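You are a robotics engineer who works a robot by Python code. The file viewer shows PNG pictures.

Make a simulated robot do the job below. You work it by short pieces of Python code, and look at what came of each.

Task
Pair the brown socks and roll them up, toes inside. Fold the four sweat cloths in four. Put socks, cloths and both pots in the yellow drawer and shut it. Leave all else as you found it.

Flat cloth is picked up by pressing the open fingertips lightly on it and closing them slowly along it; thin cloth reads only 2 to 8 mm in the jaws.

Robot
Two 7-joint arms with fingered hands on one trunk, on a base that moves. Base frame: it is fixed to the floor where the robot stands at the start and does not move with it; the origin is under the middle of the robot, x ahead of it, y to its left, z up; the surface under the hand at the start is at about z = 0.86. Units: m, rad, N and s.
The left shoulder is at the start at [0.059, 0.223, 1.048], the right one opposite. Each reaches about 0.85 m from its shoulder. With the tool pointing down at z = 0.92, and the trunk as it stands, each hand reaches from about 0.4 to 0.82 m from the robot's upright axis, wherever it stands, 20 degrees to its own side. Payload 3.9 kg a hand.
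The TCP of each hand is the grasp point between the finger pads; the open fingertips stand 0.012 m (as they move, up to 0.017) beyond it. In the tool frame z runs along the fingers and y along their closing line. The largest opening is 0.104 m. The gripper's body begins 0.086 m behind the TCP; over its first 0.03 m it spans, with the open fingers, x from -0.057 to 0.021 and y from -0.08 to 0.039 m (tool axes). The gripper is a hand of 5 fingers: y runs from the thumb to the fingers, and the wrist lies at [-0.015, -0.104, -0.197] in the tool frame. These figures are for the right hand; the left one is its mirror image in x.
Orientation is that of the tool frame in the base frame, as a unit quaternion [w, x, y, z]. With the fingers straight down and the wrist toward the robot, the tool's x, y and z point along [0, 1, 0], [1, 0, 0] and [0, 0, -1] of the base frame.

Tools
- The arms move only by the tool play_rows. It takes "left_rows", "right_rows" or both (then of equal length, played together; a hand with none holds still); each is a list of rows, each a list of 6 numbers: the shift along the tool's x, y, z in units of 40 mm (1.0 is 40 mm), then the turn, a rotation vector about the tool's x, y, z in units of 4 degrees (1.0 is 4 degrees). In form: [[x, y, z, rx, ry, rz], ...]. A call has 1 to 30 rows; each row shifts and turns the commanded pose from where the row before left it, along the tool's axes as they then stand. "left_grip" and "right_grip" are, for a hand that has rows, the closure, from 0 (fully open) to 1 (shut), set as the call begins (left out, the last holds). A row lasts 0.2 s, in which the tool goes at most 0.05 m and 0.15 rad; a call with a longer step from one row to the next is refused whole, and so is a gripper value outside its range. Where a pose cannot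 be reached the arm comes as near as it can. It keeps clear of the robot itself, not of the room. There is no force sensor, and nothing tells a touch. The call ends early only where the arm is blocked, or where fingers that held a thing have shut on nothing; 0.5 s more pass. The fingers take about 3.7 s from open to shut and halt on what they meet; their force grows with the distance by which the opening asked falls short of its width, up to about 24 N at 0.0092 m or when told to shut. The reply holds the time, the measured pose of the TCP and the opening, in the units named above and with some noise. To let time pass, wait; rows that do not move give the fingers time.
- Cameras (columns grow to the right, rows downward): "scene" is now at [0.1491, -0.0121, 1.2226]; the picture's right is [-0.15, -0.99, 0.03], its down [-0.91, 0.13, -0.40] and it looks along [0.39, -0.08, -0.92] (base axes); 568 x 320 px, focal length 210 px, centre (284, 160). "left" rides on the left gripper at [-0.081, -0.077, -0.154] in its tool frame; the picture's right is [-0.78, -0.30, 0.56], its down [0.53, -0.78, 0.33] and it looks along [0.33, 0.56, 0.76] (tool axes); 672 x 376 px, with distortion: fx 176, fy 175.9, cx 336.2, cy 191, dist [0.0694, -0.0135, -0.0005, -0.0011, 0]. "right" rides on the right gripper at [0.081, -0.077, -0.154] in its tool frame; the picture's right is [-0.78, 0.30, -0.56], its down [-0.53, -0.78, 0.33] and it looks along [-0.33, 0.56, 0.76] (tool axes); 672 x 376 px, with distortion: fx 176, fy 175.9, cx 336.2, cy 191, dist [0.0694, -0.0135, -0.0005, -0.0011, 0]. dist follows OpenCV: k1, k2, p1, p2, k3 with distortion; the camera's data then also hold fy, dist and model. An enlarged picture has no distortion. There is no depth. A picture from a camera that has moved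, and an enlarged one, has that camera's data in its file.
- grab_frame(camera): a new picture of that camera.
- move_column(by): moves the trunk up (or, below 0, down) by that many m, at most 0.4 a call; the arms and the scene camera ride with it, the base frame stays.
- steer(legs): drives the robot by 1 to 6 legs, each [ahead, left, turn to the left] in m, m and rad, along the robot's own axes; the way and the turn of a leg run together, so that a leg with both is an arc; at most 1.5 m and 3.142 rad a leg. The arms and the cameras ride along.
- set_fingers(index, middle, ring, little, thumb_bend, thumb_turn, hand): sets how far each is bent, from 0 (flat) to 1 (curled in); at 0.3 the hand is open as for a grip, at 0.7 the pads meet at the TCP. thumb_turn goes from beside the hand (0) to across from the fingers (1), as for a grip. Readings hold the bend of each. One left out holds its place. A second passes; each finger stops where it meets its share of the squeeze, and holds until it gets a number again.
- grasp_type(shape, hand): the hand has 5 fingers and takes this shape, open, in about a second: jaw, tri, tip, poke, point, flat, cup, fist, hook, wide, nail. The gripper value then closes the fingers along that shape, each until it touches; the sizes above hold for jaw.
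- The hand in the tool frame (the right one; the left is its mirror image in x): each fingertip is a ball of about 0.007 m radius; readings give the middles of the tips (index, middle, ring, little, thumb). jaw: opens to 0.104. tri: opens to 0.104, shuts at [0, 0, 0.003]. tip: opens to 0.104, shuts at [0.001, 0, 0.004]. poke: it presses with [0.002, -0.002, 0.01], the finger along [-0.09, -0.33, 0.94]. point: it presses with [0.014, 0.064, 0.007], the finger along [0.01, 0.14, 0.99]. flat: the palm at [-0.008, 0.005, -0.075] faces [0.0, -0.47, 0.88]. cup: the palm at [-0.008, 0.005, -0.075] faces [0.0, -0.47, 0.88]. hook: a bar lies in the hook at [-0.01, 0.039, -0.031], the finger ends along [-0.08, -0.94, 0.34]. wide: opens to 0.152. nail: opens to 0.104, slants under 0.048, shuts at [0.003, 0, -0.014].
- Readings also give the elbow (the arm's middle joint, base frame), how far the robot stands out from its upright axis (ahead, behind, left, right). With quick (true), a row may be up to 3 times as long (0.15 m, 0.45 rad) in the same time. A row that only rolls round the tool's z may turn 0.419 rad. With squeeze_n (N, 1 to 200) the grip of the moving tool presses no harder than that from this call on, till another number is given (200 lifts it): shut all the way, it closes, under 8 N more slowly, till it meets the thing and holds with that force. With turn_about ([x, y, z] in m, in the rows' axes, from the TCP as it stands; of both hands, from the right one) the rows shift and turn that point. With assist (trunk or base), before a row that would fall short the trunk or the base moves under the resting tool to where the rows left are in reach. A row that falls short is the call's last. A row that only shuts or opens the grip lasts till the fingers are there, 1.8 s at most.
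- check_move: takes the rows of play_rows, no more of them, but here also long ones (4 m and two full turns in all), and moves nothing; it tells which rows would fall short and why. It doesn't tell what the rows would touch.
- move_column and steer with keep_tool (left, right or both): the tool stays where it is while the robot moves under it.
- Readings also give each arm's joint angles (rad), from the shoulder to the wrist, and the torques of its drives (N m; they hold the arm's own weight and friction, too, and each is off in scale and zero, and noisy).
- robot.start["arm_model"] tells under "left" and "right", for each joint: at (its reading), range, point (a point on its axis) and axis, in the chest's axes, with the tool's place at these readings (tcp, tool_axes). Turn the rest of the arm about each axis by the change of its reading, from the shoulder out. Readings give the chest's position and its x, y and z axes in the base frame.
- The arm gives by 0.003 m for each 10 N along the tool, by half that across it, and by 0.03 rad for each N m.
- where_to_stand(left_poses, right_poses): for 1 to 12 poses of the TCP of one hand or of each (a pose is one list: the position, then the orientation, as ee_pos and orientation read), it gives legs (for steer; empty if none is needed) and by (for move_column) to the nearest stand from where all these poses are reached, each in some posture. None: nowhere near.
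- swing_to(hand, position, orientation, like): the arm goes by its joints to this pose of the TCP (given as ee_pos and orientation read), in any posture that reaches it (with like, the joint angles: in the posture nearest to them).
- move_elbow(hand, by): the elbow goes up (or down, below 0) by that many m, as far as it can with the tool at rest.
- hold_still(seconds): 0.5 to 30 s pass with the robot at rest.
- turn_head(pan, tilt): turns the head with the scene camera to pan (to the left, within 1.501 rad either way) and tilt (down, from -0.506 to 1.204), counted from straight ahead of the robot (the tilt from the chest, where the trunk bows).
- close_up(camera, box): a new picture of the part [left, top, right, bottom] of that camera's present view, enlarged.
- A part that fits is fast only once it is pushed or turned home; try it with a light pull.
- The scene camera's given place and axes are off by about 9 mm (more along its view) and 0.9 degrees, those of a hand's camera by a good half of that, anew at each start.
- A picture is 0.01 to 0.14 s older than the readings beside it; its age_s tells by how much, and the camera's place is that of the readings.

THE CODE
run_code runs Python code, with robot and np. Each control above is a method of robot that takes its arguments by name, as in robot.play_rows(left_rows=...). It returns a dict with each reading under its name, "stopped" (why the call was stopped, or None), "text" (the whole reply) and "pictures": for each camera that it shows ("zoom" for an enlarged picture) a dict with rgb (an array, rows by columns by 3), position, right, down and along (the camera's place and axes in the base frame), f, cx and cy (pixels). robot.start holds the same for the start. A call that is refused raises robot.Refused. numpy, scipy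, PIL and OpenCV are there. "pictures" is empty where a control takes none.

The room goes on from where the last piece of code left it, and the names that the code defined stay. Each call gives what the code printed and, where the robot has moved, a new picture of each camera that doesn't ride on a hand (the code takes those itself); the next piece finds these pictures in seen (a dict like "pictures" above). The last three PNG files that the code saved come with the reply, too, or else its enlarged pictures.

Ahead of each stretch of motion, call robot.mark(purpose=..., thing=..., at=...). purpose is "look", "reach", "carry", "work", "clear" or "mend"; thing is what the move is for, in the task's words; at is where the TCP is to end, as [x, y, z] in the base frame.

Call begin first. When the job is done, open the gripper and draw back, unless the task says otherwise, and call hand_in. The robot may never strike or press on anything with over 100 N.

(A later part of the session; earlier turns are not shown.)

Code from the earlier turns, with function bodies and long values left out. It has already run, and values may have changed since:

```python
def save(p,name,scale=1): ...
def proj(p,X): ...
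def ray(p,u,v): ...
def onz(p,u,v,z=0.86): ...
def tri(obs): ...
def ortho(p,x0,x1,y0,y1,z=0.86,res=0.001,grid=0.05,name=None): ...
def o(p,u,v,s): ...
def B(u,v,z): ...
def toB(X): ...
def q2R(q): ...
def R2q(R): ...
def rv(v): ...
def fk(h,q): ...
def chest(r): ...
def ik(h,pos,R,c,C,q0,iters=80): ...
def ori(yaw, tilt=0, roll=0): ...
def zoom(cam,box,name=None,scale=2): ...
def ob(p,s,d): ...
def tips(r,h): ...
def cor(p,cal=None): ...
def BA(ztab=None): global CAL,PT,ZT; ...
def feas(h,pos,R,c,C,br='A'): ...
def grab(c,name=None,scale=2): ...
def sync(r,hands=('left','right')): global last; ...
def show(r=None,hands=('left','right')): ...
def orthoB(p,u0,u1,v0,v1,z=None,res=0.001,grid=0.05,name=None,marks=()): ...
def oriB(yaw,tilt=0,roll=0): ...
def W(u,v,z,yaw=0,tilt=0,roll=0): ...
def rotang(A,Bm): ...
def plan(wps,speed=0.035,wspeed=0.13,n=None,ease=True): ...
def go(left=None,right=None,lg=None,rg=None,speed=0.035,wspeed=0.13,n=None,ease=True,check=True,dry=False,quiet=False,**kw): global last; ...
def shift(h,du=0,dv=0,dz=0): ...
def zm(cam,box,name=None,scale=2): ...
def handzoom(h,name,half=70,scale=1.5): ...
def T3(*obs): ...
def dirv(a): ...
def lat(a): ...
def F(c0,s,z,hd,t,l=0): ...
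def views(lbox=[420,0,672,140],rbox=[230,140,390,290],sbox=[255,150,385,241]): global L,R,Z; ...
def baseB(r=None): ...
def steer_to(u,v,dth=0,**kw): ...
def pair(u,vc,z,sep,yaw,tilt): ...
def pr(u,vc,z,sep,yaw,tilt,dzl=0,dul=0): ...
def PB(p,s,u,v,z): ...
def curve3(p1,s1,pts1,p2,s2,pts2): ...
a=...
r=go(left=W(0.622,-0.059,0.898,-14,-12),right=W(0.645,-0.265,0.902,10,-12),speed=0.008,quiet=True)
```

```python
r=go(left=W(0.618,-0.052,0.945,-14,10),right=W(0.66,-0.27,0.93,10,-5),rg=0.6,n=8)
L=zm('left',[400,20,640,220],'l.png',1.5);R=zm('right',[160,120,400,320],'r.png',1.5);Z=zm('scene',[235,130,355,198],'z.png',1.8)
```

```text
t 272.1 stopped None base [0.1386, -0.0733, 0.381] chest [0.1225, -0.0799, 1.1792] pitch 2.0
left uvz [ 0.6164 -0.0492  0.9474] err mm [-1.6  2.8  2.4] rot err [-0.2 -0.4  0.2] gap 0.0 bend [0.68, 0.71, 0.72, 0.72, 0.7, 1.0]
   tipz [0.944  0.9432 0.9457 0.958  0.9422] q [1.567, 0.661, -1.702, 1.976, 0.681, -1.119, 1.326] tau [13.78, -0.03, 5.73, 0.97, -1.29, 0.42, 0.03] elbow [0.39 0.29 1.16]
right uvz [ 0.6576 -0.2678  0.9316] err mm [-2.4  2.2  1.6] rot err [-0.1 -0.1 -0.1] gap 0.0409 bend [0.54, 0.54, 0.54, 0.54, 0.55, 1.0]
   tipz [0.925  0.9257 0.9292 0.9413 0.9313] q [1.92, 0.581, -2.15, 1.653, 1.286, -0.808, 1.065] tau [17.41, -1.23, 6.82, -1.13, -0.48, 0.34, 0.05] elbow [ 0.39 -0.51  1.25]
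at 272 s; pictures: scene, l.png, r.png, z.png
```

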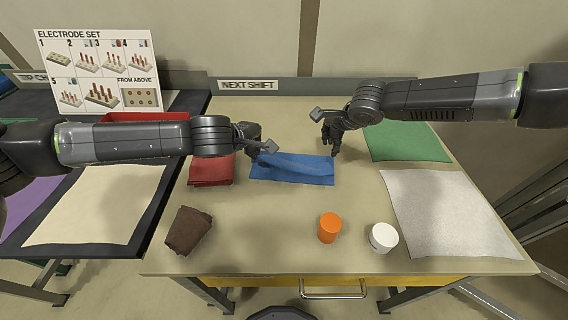

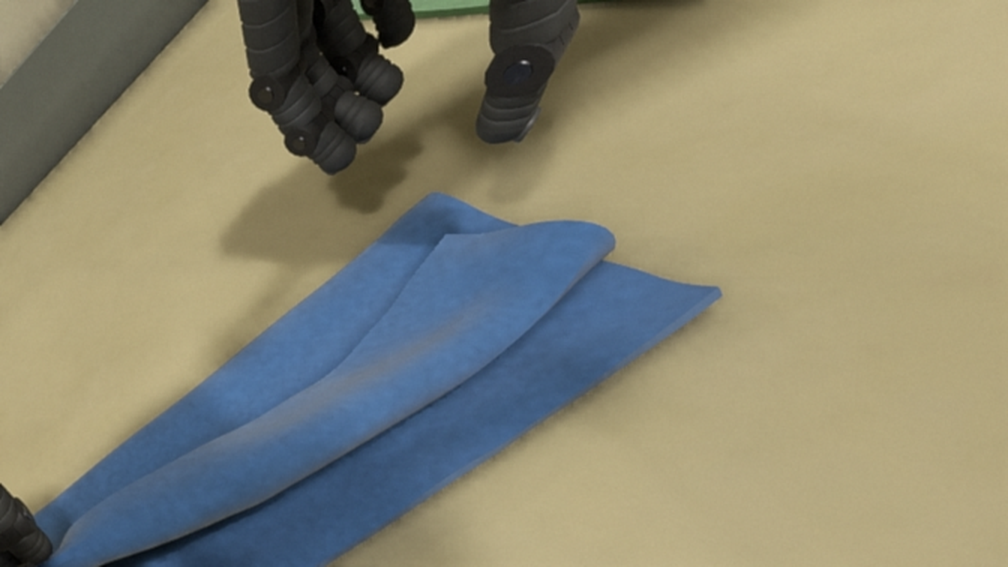

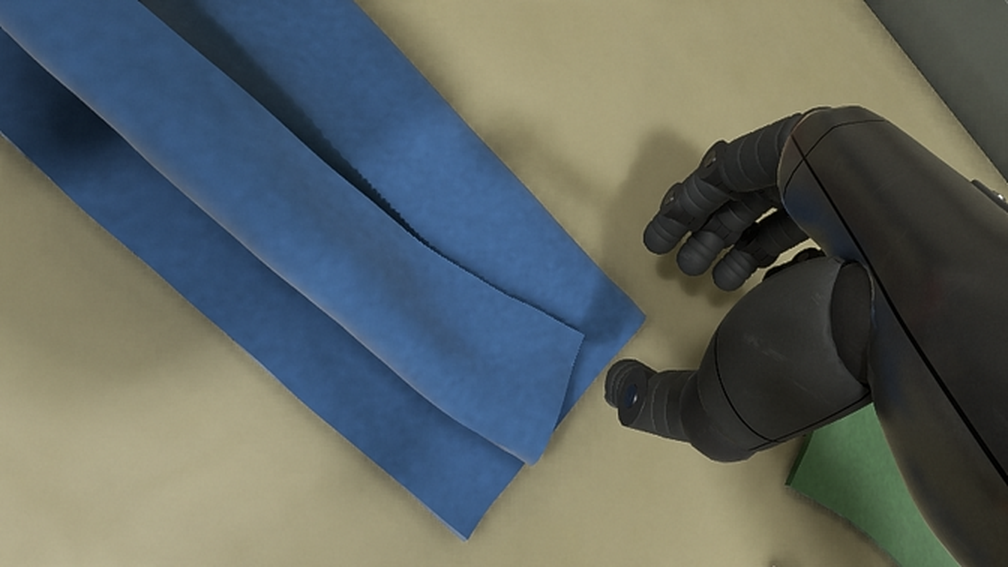

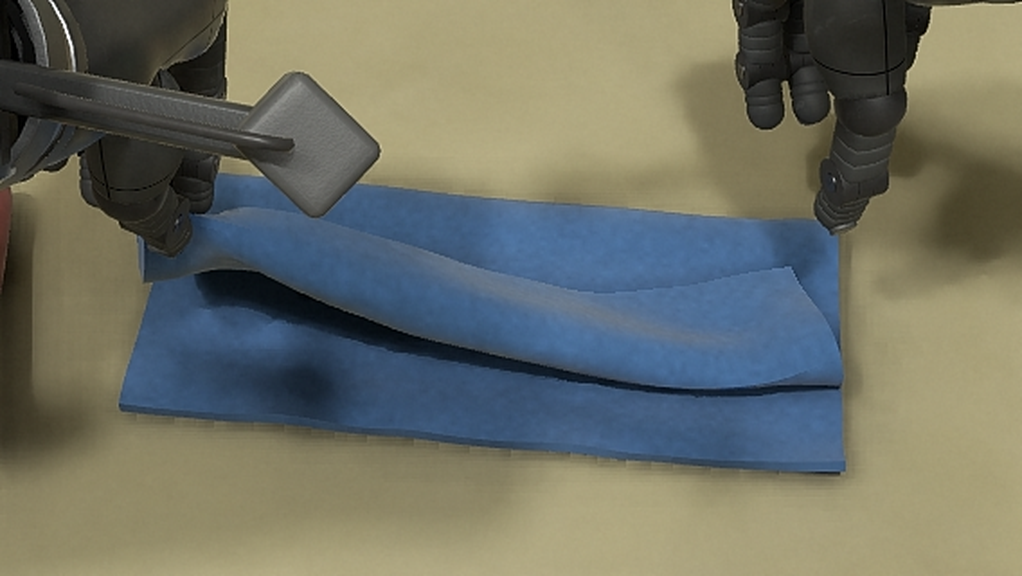

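```python
cB,e=T3((Z,1.8,790,266),(R,1.5,584,334),(L,1.5,445,235)); print(cB,e)
print('hem fold',T3((Z,1.8,842,384),(R,1.5,535,465),(L,1.5,614,243)),'near R',T3((Z,1.8,846,464),(R,1.5,467,539),(L,1.5,720,290)),'fold R',T3((R,1.5,646,317),(L,1.5,436,193)))
print('edge',[PB(Z,1.8,x,y,0.88) for x,y in [(700,281),(600,292)]],[PB(R,1.5,x,y,0.88) for x,y in [(510,295),(430,245)]], 'nearL',PB(Z,1.8,119,406,0.867))
```

```text
[ 0.6506 -0.2678  0.8786] [0.0005, 0.0005, 0.0009]
hem fold (array([ 0.599 , -0.2807,  0.8748]), [0.0021, 0.0012, 0.0016]) near R (array([ 0.5674, -0.2767,  0.8685]), [0.0005, 0.0004, 0.0007]) fold R (array([ 0.6765, -0.2914,  0.8743]), [0.0005, 0.0005])
edge [array([ 0.6412, -0.2329,  0.88  ]), array([ 0.6358, -0.1955,  0.88  ])] [array([ 0.6429, -0.2318,  0.88  ]), array([ 0.6387, -0.1952,  0.88  ])] nearL [ 0.5935 -0.0222  0.867 ]
at 272 s; pictures: none, as the robot has not moved
```

```python
robot.mark(purpose="mend", thing="right corner of the blue sweat cloth", at=B(0.626,-0.25,0.878).tolist())
r=go(right=[W(0.641,-0.25,0.90,10,4),W(0.640,-0.248,0.8755,10,6)],rg=0.74,speed=0.012)
r=go(right=W(0.627,-0.250,0.877,10,14),rg=1.0,n=5,ease=False,squeeze_n=12)
print(r['right_fingertips'])
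r=go(right=W(0.627,-0.250,0.905,10,14),speed=0.008,quiet=True)
L=zm('left',[440,40,640,200],'l.png',1.5);R=zm('right',[200,140,400,290],'r.png',1.5);Z=zm('scene',[235,130,355,198],'z.png',1.8)
```

```text
t 274.3 stopped None base [0.1386, -0.0733, 0.381] chest [0.1212, -0.0803, 1.1798] pitch 1.9
right uvz [ 0.6376 -0.2461  0.8798] err mm [-2.4  1.9  4.3] rot err [-0.   0.2 -0.1] gap 0.0281 bend [0.62, 0.61, 0.63, 0.63, 0.6, 1.0]
   tipz [0.8788 0.8785 0.8814 0.893  0.8758] q [1.775, 0.606, -2.164, 1.826, 0.688, -0.815, 1.555] tau [13.43, -1.26, 5.23, -0.72, -0.42, 0.03, -0.12] elbow [ 0.4  -0.52  1.22]
t 276.1 stopped None base [0.1386, -0.0732, 0.381] chest [0.122, -0.0801, 1.1797] pitch 2.0
right uvz [ 0.6251 -0.2479  0.88  ] err mm [-1.9  2.1  3. ] rot err [-0.4  0.2 -0. ] gap 0.0124 bend [0.63, 0.68, 0.69, 0.69, 0.66, 1.0]
   tipz [0.8795 0.88   0.8822 0.8939 0.8764] q [1.686, 0.686, -2.121, 1.955, 0.367, -0.922, 1.719] tau [13.1, 0.29, 5.76, 0.78, -0.41, -0.2, -0.04] elbow [ 0.38 -0.54  1.19]
[[0.0058, 0.0147, 0.0043], [-0.0108, 0.0107, 0.0027], [-0.0267, 0.0081, -0.0003], [-0.0423, 0.0102, -0.0119], [-0.0009, -0.0082, 0.0016]]
at 278 s; pictures: scene, l.png, r.png, z.png
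```

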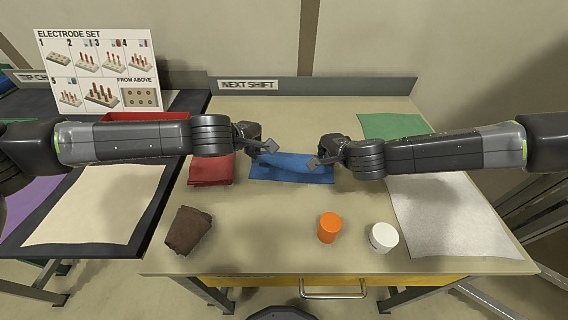

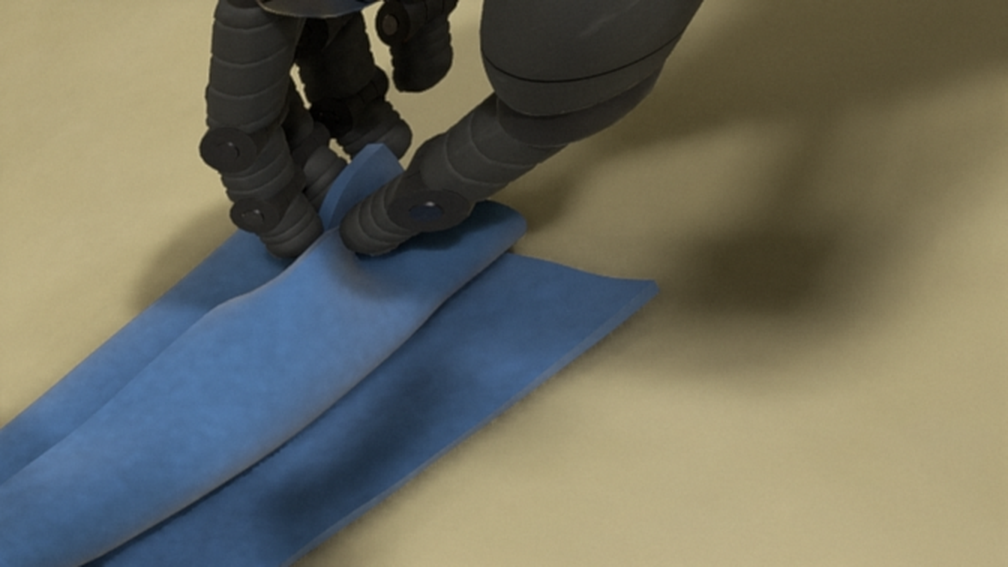

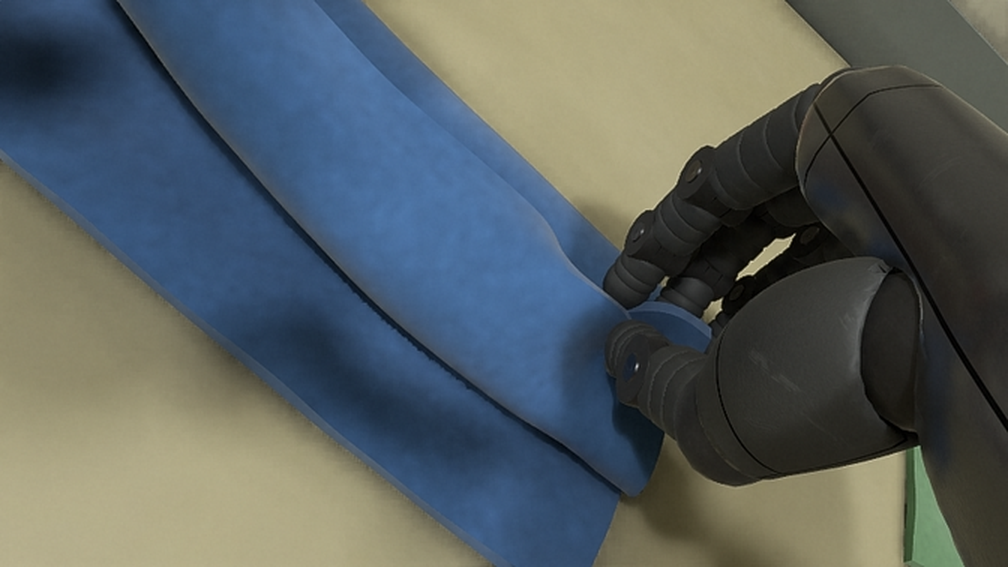

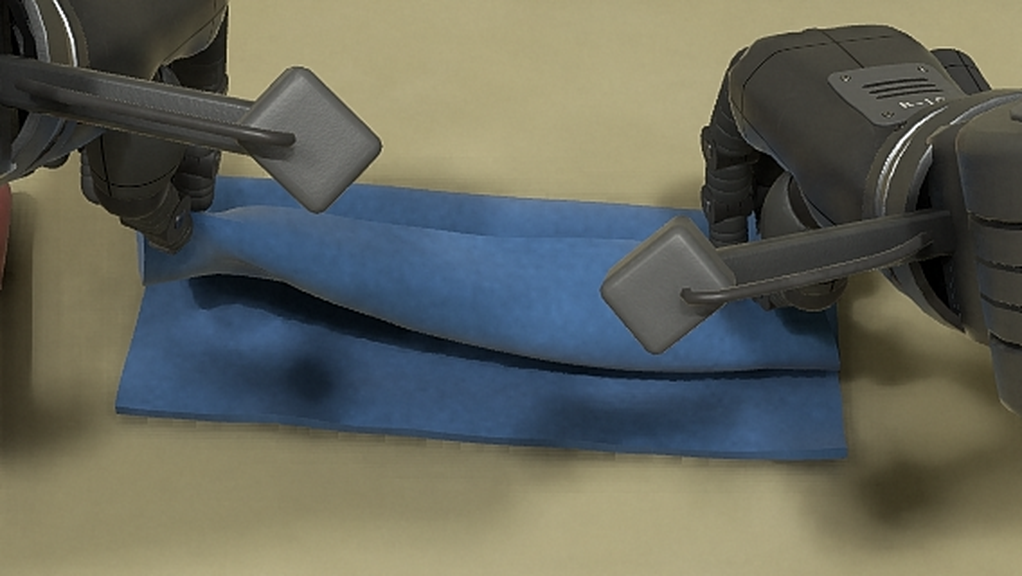

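```python
robot.mark(purpose="mend", thing="refold the blue sweat cloth", at=B(0.77,-0.255,0.975).tolist())
r=go(left=[W(0.645,-0.052,0.968,-14,16),W(0.71,-0.052,0.995,-14,22),W(0.775,-0.052,0.972,-14,24)],right=[W(0.64,-0.254,0.955,12,18),W(0.705,-0.258,0.995,14,22),W(0.775,-0.259,0.975,14,24)],speed=0.016)
L=grab('left','l.png',1.7);R=grab('right','r.png',1.7);Z=zm('scene',[220,80,400,200],'z.png',1.7)
```

```text
t 281.2 stopped None base [0.1386, -0.0733, 0.381] chest [0.1234, -0.0799, 1.1787] pitch 2.1
left uvz [ 0.774  -0.0505  0.9757] err mm [-1.   1.5  3.7] rot err [-0.4 -0.2  0.6] gap 0.0 bend [0.68, 0.71, 0.72, 0.72, 0.7, 1.0]
   tipz [0.9738 0.9734 0.974  0.986  0.9685] q [1.538, 0.511, -1.667, 1.468, 0.541, -0.763, 1.216] tau [16.48, 1.09, 5.87, 1.36, -1.21, 0.5, 0.06] elbow [0.42 0.24 1.16]
right uvz [ 0.7729 -0.2575  0.9768] err mm [-2.1  1.5  1.8] rot err [-0.3  0.1  0.2] gap 0.0102 bend [0.67, 0.69, 0.7, 0.7, 0.67, 1.0]
   tipz [0.9784 0.978  0.9793 0.9906 0.9746] q [1.812, 0.579, -2.089, 1.503, 0.548, -0.543, 1.497] tau [18.0, -1.09, 7.63, -1.46, -0.49, 0.09, -0.08] elbow [ 0.4  -0.51  1.23]
at 281 s; pictures: scene, l.png, r.png, z.png
```

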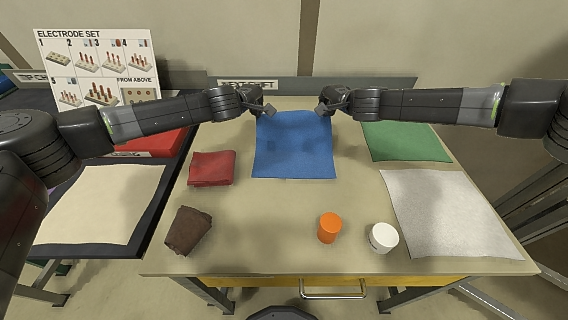

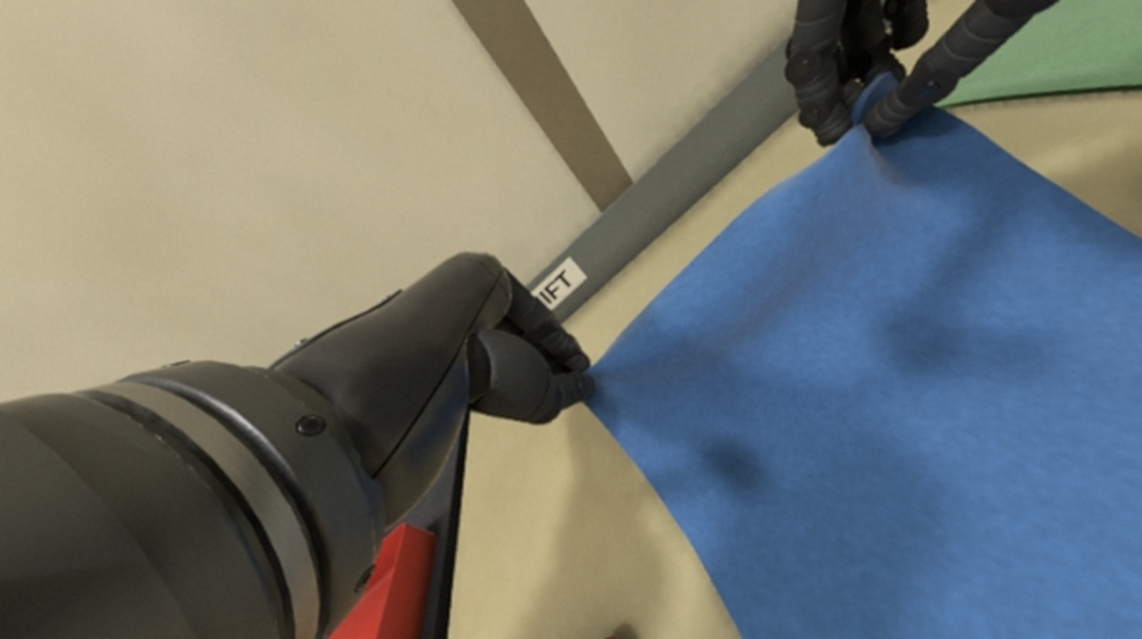

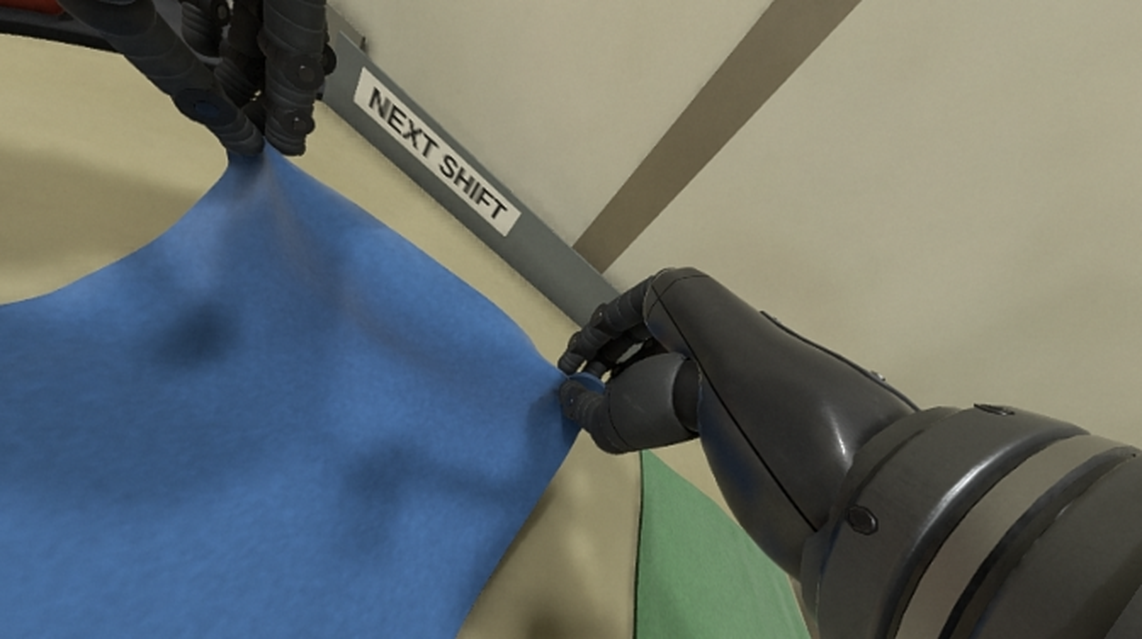

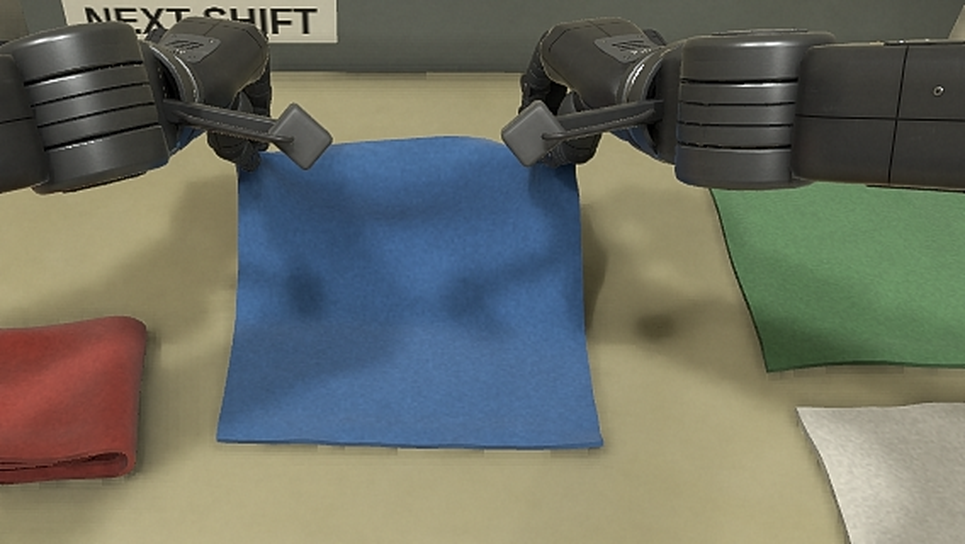

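```python
nl=PB(Z,1.7,217,439,0.866); nr=PB(Z,1.7,603,444,0.866); print(nl,nr)
ul,vl=nl[:2]; ur,vr=nr[:2]
robot.mark(purpose="work", thing="fold the blue sweat cloth in half", at=B(ur+0.02,vr+0.024,0.895).tolist())
sl=vl-0.025; sr=vr+0.023; print(sl-sr)
r=go(left=[W(ul+0.128,sl,0.986,-14,28),W(ul+0.072,sl,0.968,-14,31),W(ul+0.033,sl,0.925,-14,33),W(ul+0.020,sl,0.895,-14,33)],
     right=[W(ur+0.128,sr,0.988,14,28),W(ur+0.072,sr,0.97,14,31),W(ur+0.033,sr,0.927,14,33),W(ur+0.020,sr,0.897,14,33)],speed=0.015)
L=grab('left','l.png',1.7);R=grab('right','r.png',1.7);Z=zm('scene',[235,130,355,198],'z.png',1.8)
```

```text
[ 0.5978 -0.0301  0.866 ] [ 0.5932 -0.2874  0.866 ]
0.20929999999999999
t 285.0 stopped None base [0.1386, -0.0733, 0.381] chest [0.1219, -0.0804, 1.1789] pitch 2.0
left uvz [ 0.6169 -0.0528  0.8971] err mm [-0.9  2.3  2.1] rot err [-0.2 -0.3  0.3] gap 0.0 bend [0.68, 0.71, 0.72, 0.72, 0.7, 1.0]
   tipz [0.8962 0.8955 0.8953 0.9066 0.8888] q [1.222, 0.705, -1.717, 2.04, -0.164, -1.115, 1.639] tau [12.44, 2.03, 4.71, 3.06, -1.66, -0.39, -0.01] elbow [0.37 0.3  1.08]
right uvz [ 0.6108 -0.2624  0.8986] err mm [-2.4  2.   1.6] rot err [ 0.  -0.1  0.1] gap 0.0101 bend [0.67, 0.69, 0.7, 0.7, 0.67, 1.0]
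   tipz [0.902  0.9013 0.902  0.9127 0.8956] q [1.459, 0.874, -2.009, 2.1, -0.227, -0.997, 1.85] tau [12.8, 1.36, 6.74, 1.79, -0.78, -0.54, -0.05] elbow [ 0.34 -0.58  1.14]
at 285 s; pictures: scene, l.png, r.png, z.png
```

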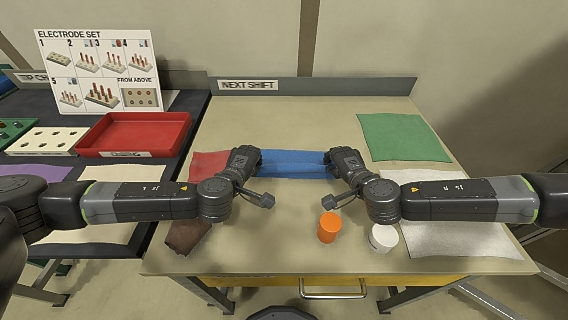

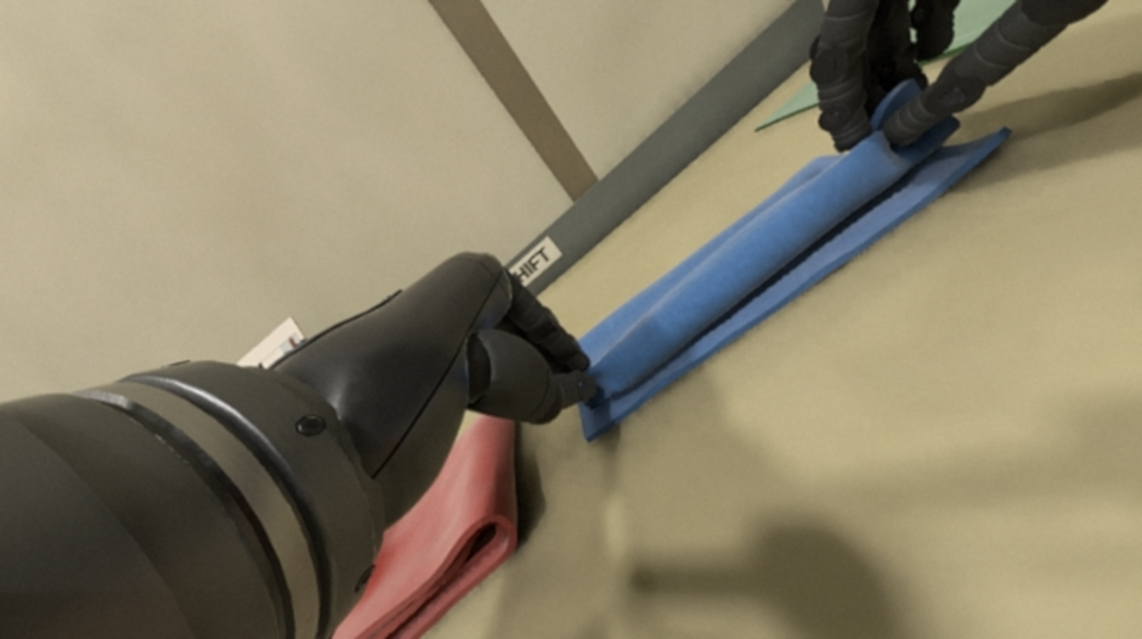

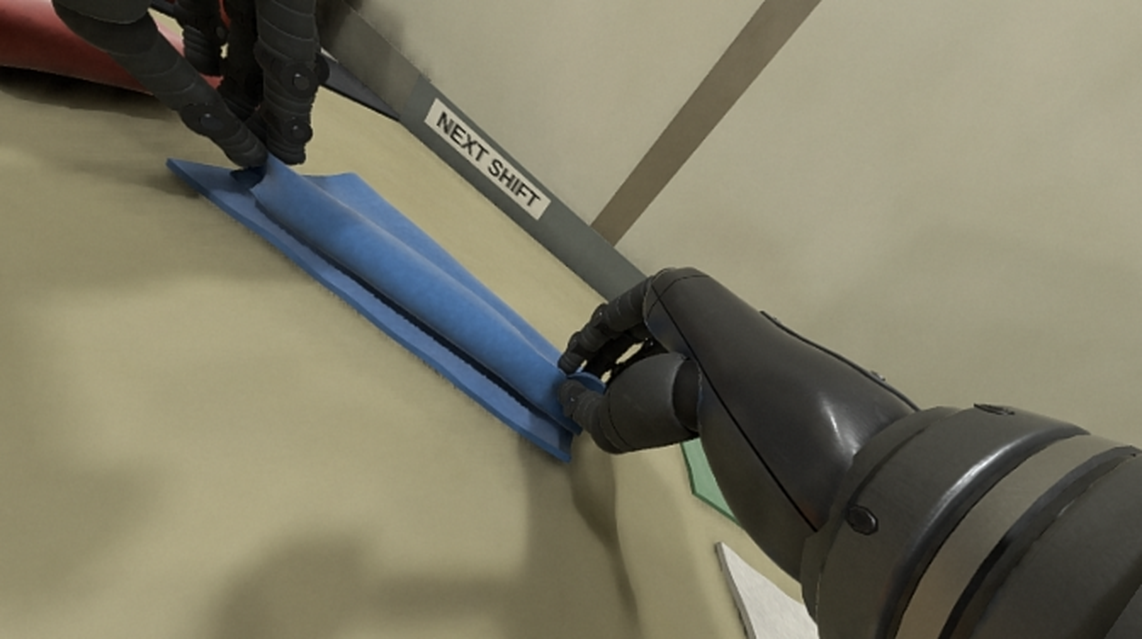

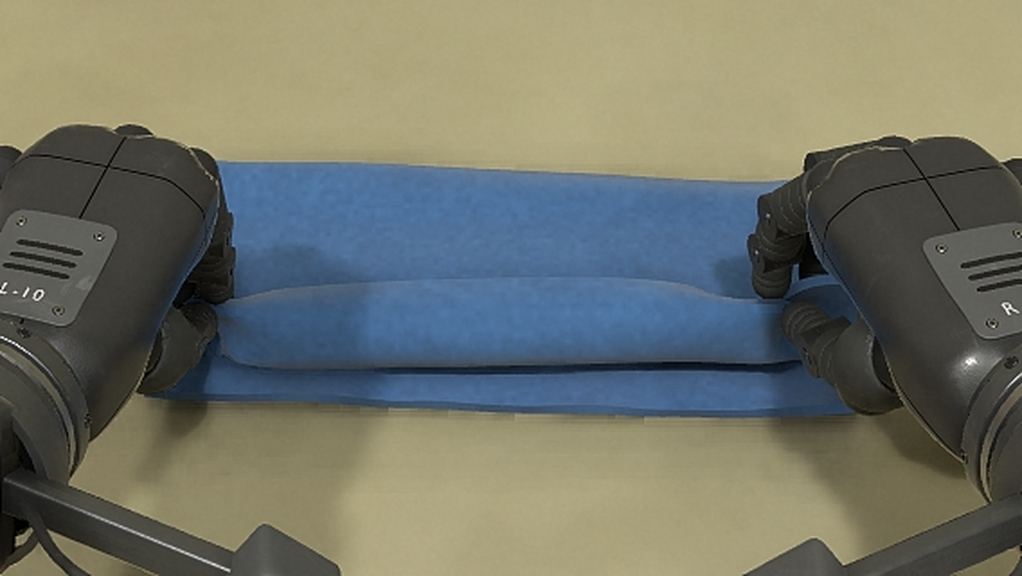

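```python
print('fold',PB(Z,1.8,260,163,0.872),PB(Z,1.8,750,182,0.872),'near',PB(Z,1.8,200,399,0.865),PB(Z,1.8,800,414,0.865),'curl',PB(Z,1.8,500,366,0.877),PB(Z,1.8,500,277,0.89))
robot.mark(purpose="mend", thing="refold the blue sweat cloth", at=B(0.735,-0.255,0.968).tolist())
r=go(left=[W(0.64,-0.057,0.94,-14,40),W(0.69,-0.06,0.975,-14,52),W(0.74,-0.062,0.968,-14,62)],right=[W(0.635,-0.262,0.942,14,40),W(0.685,-0.259,0.977,14,52),W(0.736,-0.256,0.97,14,62)],speed=0.016)
L=grab('left','l.png',1.7);R=grab('right','r.png',1.7);Z=zm('scene',[235,100,355,198],'z.png',1.8)
```

```text
fold [ 0.7107 -0.0665  0.872 ] [ 0.6999 -0.2607  0.872 ] near [ 0.5976 -0.0507  0.865 ] [ 0.5904 -0.265   0.865 ] curl [ 0.6029 -0.158   0.877 ] [ 0.6337 -0.1586  0.89  ]
t 288.1 stopped None base [0.1386, -0.0733, 0.381] chest [0.1225, -0.0802, 1.1797] pitch 2.0
left uvz [ 0.7387 -0.0597  0.9713] err mm [-1.3  2.3  3.3] rot err [-0.4 -0.6 -0. ] gap 0.0 bend [0.68, 0.71, 0.72, 0.72, 0.7, 1.0]
   tipz [0.9738 0.9721 0.9695 0.9767 0.9619] q [1.152, 0.579, -1.6, 1.628, -0.808, -0.946, 2.018] tau [13.98, 1.52, 5.17, 3.93, -1.3, -0.57, -0.03] elbow [0.38 0.26 1.05]
right uvz [ 0.7328 -0.2536  0.9719] err mm [-3.2  2.4  1.9] rot err [-0.2  0.2  0.3] gap 0.0101 bend [0.67, 0.69, 0.7, 0.7, 0.67, 1.0]
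   tipz [0.9807 0.9789 0.9773 0.984  0.9669] q [1.337, 0.726, -1.862, 1.688, -0.829, -0.983, 2.246] tau [15.48, 1.39, 7.27, 1.01, -0.79, -0.78, 0.06] elbow [ 0.36 -0.55  1.1 ]
at 288 s; pictures: scene, l.png, r.png, z.png
```

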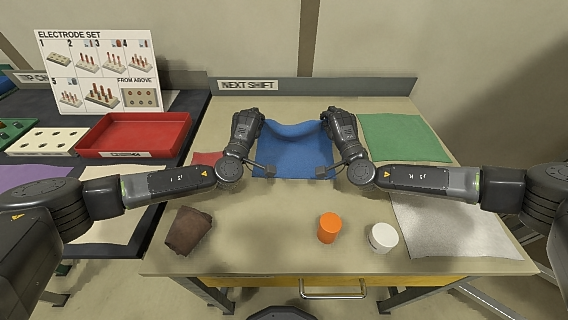

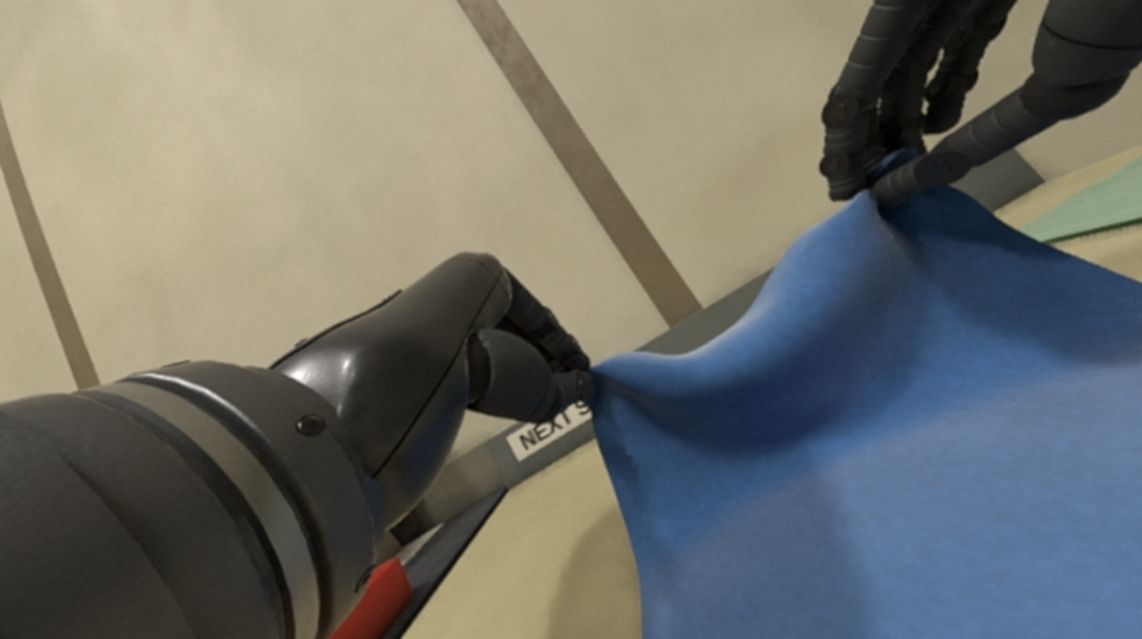

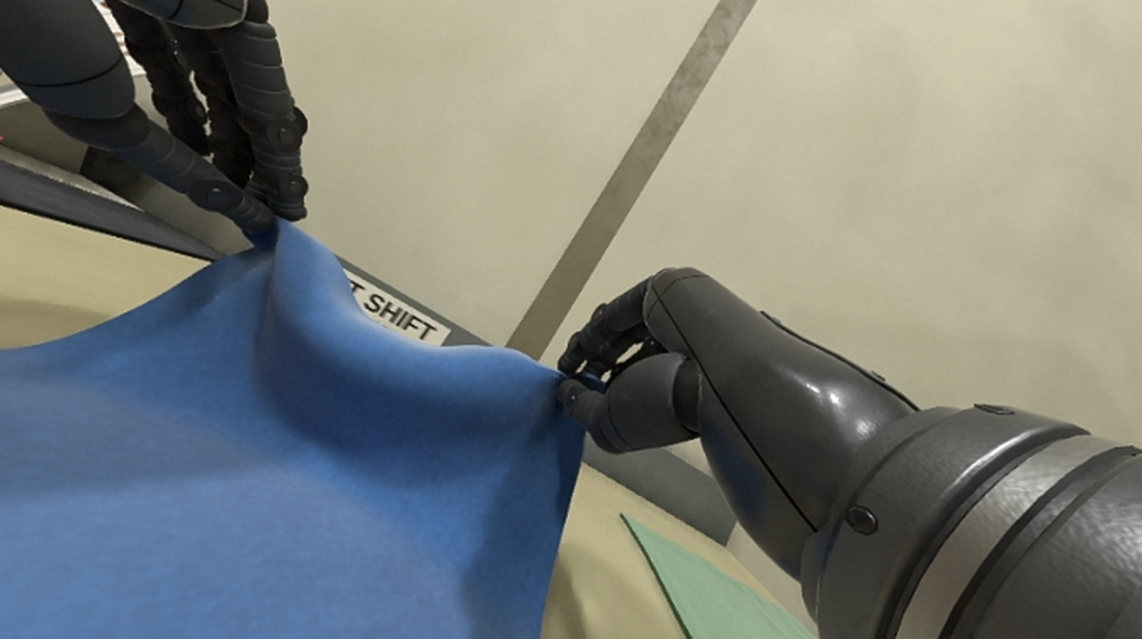

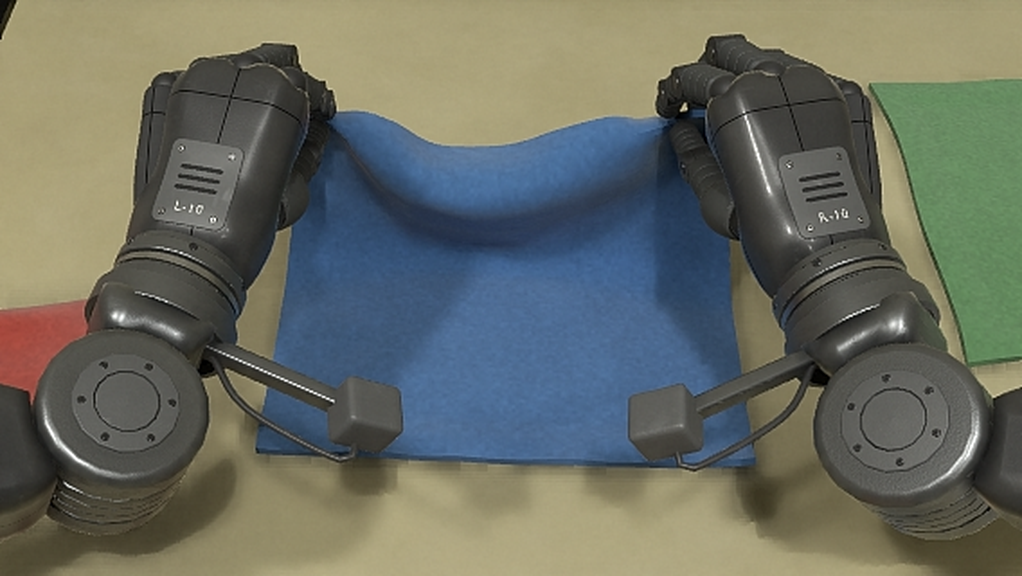

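```python
nl=PB(Z,1.8,256,449,0.866); nr=PB(Z,1.8,756,461,0.866); print(nl,nr)
ul,vl=nl[:2]; ur,vr=nr[:2]; sl=vl-0.025; sr=vr+0.024
robot.mark(purpose="work", thing="fold the blue sweat cloth in half", at=B(ur+0.04,sr,0.895).tolist())
r=go(left=[W(ul+0.11,sl,0.963,-14,50),W(ul+0.066,sl,0.94,-14,40),W(ul+0.042,sl,0.897,-14,30)],
     right=[W(ur+0.11,sr,0.965,14,50),W(ur+0.066,sr,0.942,14,40),W(ur+0.042,sr,0.899,14,30)],speed=0.015)
L=grab('left','l.png',1.7);Z=zm('scene',[235,130,355,198],'z.png',1.8)
```

```text
[ 0.6005 -0.0303  0.866 ] [ 0.5922 -0.2881  0.866 ]
t 290.9 stopped None base [0.1386, -0.0733, 0.381] chest [0.1221, -0.0804, 1.1793] pitch 2.0
left uvz [ 0.6418 -0.0529  0.8993] err mm [-0.7  2.4  2.3] rot err [-0.3 -0.3  0.2] gap 0.0 bend [0.69, 0.71, 0.72, 0.72, 0.7, 1.0]
   tipz [0.8981 0.8965 0.8975 0.909  0.8916] q [1.269, 0.679, -1.7, 1.957, -0.04, -1.047, 1.593] tau [12.86, 2.16, 4.88, 2.47, -1.62, -0.03, 0.07] elbow [0.38 0.29 1.09]
right uvz [ 0.6309 -0.2621  0.8998] err mm [-3.3  2.   0.8] rot err [ 0.1 -0.  -0. ] gap 0.0077 bend [0.68, 0.69, 0.71, 0.71, 0.68, 1.0]
   tipz [0.9014 0.901  0.9022 0.9135 0.8956] q [1.527, 0.836, -2.026, 2.032, -0.103, -0.929, 1.82] tau [13.9, 0.68, 7.11, 0.94, -0.9, -0.5, -0.01] elbow [ 0.35 -0.58  1.15]
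at 291 s; pictures: scene, l.png, z.png
```

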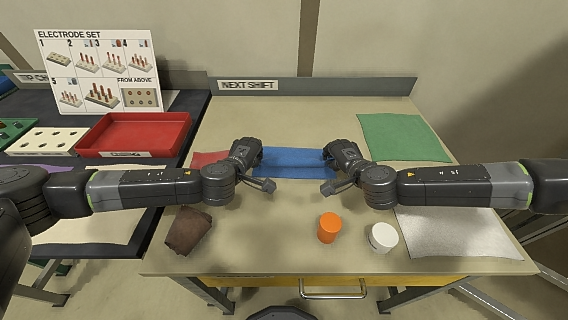

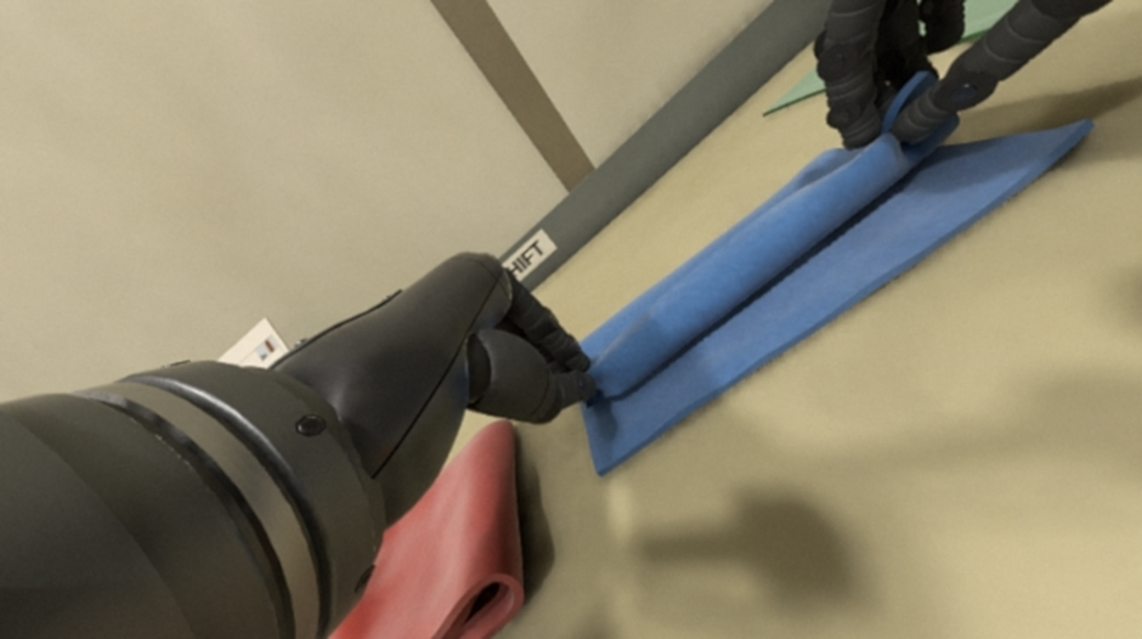

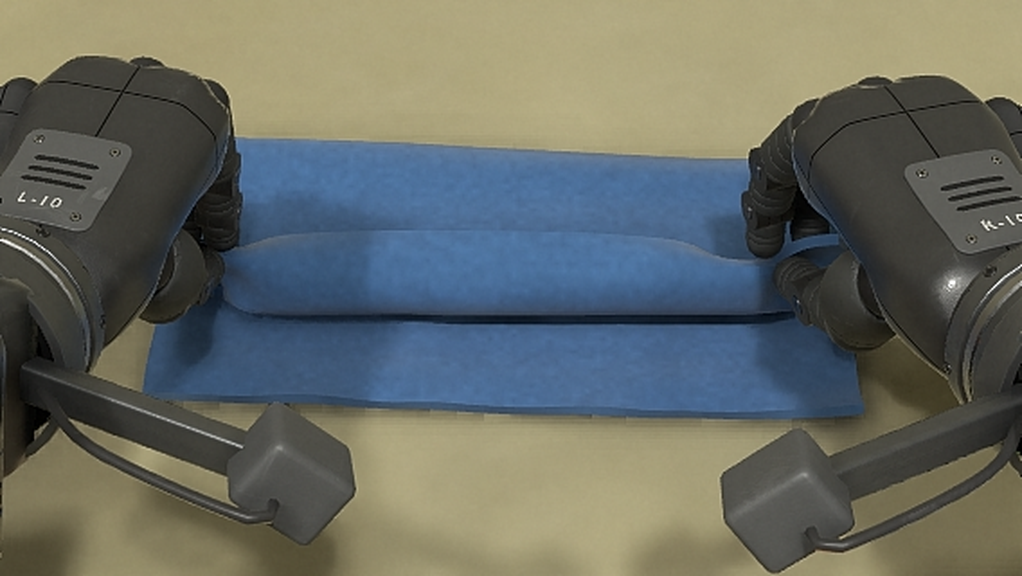

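```python
r=go(left=W(ul+0.036,sl,0.893,-12,18),right=W(ur+0.036,sr,0.895,12,18),lg=0.82,rg=0.8,n=4,quiet=True)
r=go(left=[W(ul+0.015,sl-0.005,0.886,-10,12),W(ul-0.018,sl-0.005,0.880,-10,10),W(ul-0.03,sl,0.90,-12,10),W(ul-0.02,sl+0.02,0.95,-18,10)],right=[W(ur+0.015,sr+0.005,0.887,10,12),W(ur-0.018,sr+0.005,0.881,10,10),W(ur-0.03,sr,0.90,12,10),W(ur-0.02,sr-0.02,0.95,18,10)],speed=0.012)
L=grab('left','l.png',1.7);R=grab('right','r.png',1.7);Z=zm('scene',[235,130,355,198],'z.png',1.8)
```

```text
t 295.6 stopped None base [0.1386, -0.0733, 0.381] chest [0.1216, -0.0805, 1.1804] pitch 1.9
left uvz [ 0.5797 -0.0322  0.9519] err mm [-0.8  3.1  1.9] rot err [-0.1 -0.1  0.2] gap 0.0195 bend [0.63, 0.63, 0.63, 0.63, 0.62, 1.0]
   tipz [0.9503 0.9502 0.9547 0.9667 0.9459] q [1.539, 0.773, -1.67, 2.122, 0.67, -1.121, 1.272] tau [11.89, 0.98, 4.95, 1.44, -1.4, 0.26, 0.01] elbow [0.37 0.32 1.16]
right uvz [ 0.5701 -0.2823  0.9515] err mm [-2.1  1.8  1.5] rot err [-0.  -0.  -0.1] gap 0.0215 bend [0.62, 0.62, 0.62, 0.62, 0.62, 1.0]
   tipz [0.9512 0.9503 0.9548 0.9672 0.9457] q [1.927, 0.922, -2.138, 2.18, 0.677, -0.833, 1.375] tau [13.29, -1.77, 6.51, -0.01, -0.54, 0.22, -0.07] elbow [ 0.32 -0.59  1.24]
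at 296 s; pictures: scene, l.png, r.png, z.png
```

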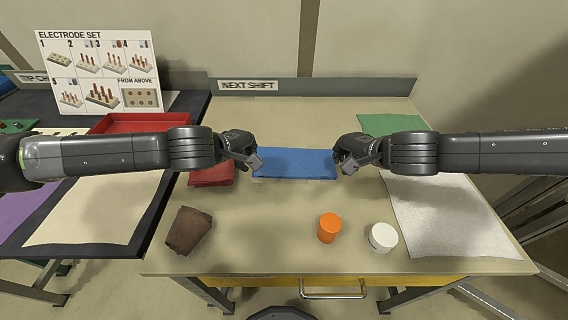

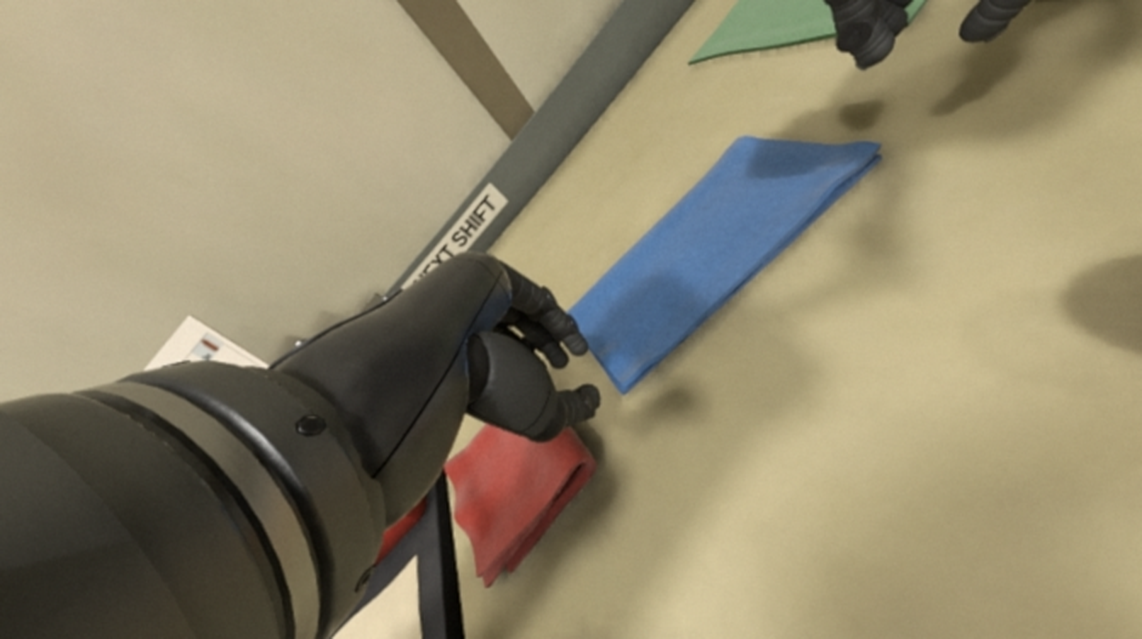

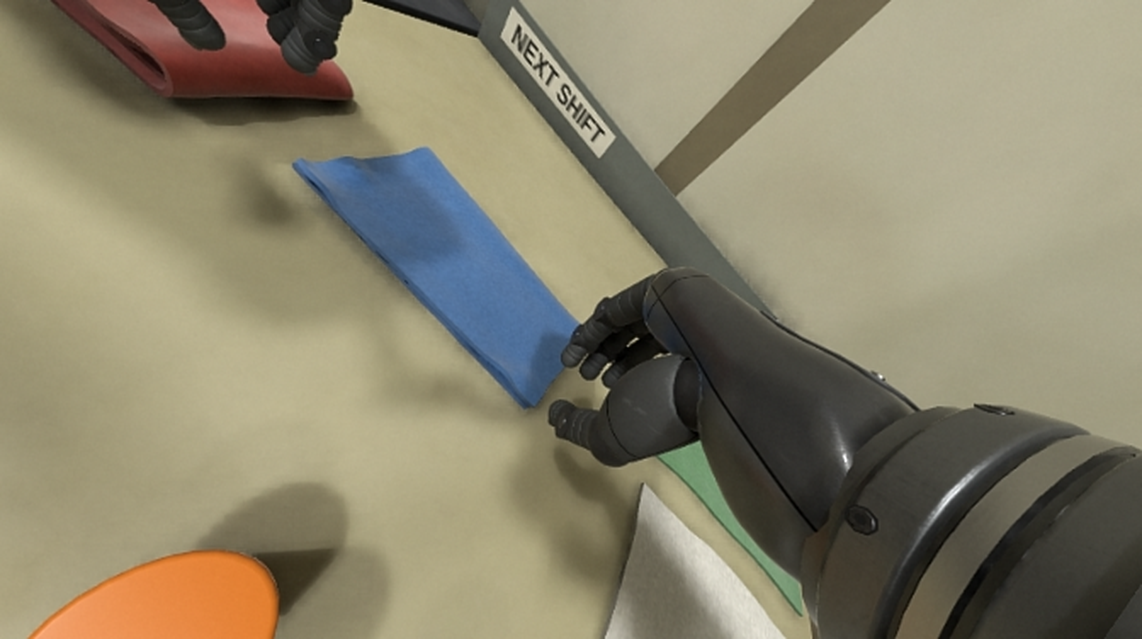

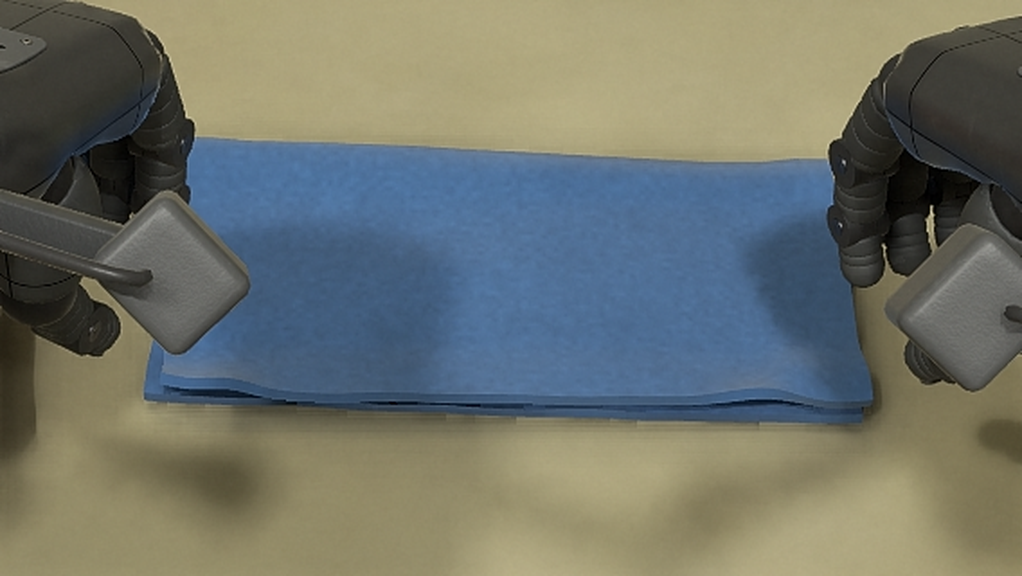

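```python
ps=grab('scene','s.png',2)
orthoB(ps,0.33,1.0,-0.75,0.25,0.865,0.001,0.05,'o.png')
show()
```

```text
t 295.6 stopped None base [0.1386, -0.0733, 0.381] chest [0.1216, -0.0805, 1.1804] pitch 1.9
left uvz [ 0.5797 -0.0322  0.9519] err mm [-0.8  3.1  1.9] rot err [-0.1 -0.1  0.2] gap 0.0195 bend [0.63, 0.63, 0.63, 0.63, 0.62, 1.0]
   tipz [0.9503 0.9502 0.9547 0.9667 0.9459] q [1.539, 0.773, -1.67, 2.122, 0.67, -1.121, 1.272] tau [11.89, 0.98, 4.95, 1.44, -1.4, 0.26, 0.01] elbow [0.37 0.32 1.16]
right uvz [ 0.5701 -0.2823  0.9515] err mm [-2.1  1.8  1.5] rot err [-0.  -0.  -0.1] gap 0.0215 bend [0.62, 0.62, 0.62, 0.62, 0.62, 1.0]
   tipz [0.9512 0.9503 0.9548 0.9672 0.9457] q [1.927, 0.922, -2.138, 2.18, 0.677, -0.833, 1.375] tau [13.29, -1.77, 6.51, -0.01, -0.54, 0.22, -0.07] elbow [ 0.32 -0.59  1.24]
at 296 s; pictures: s.png, o.png
```

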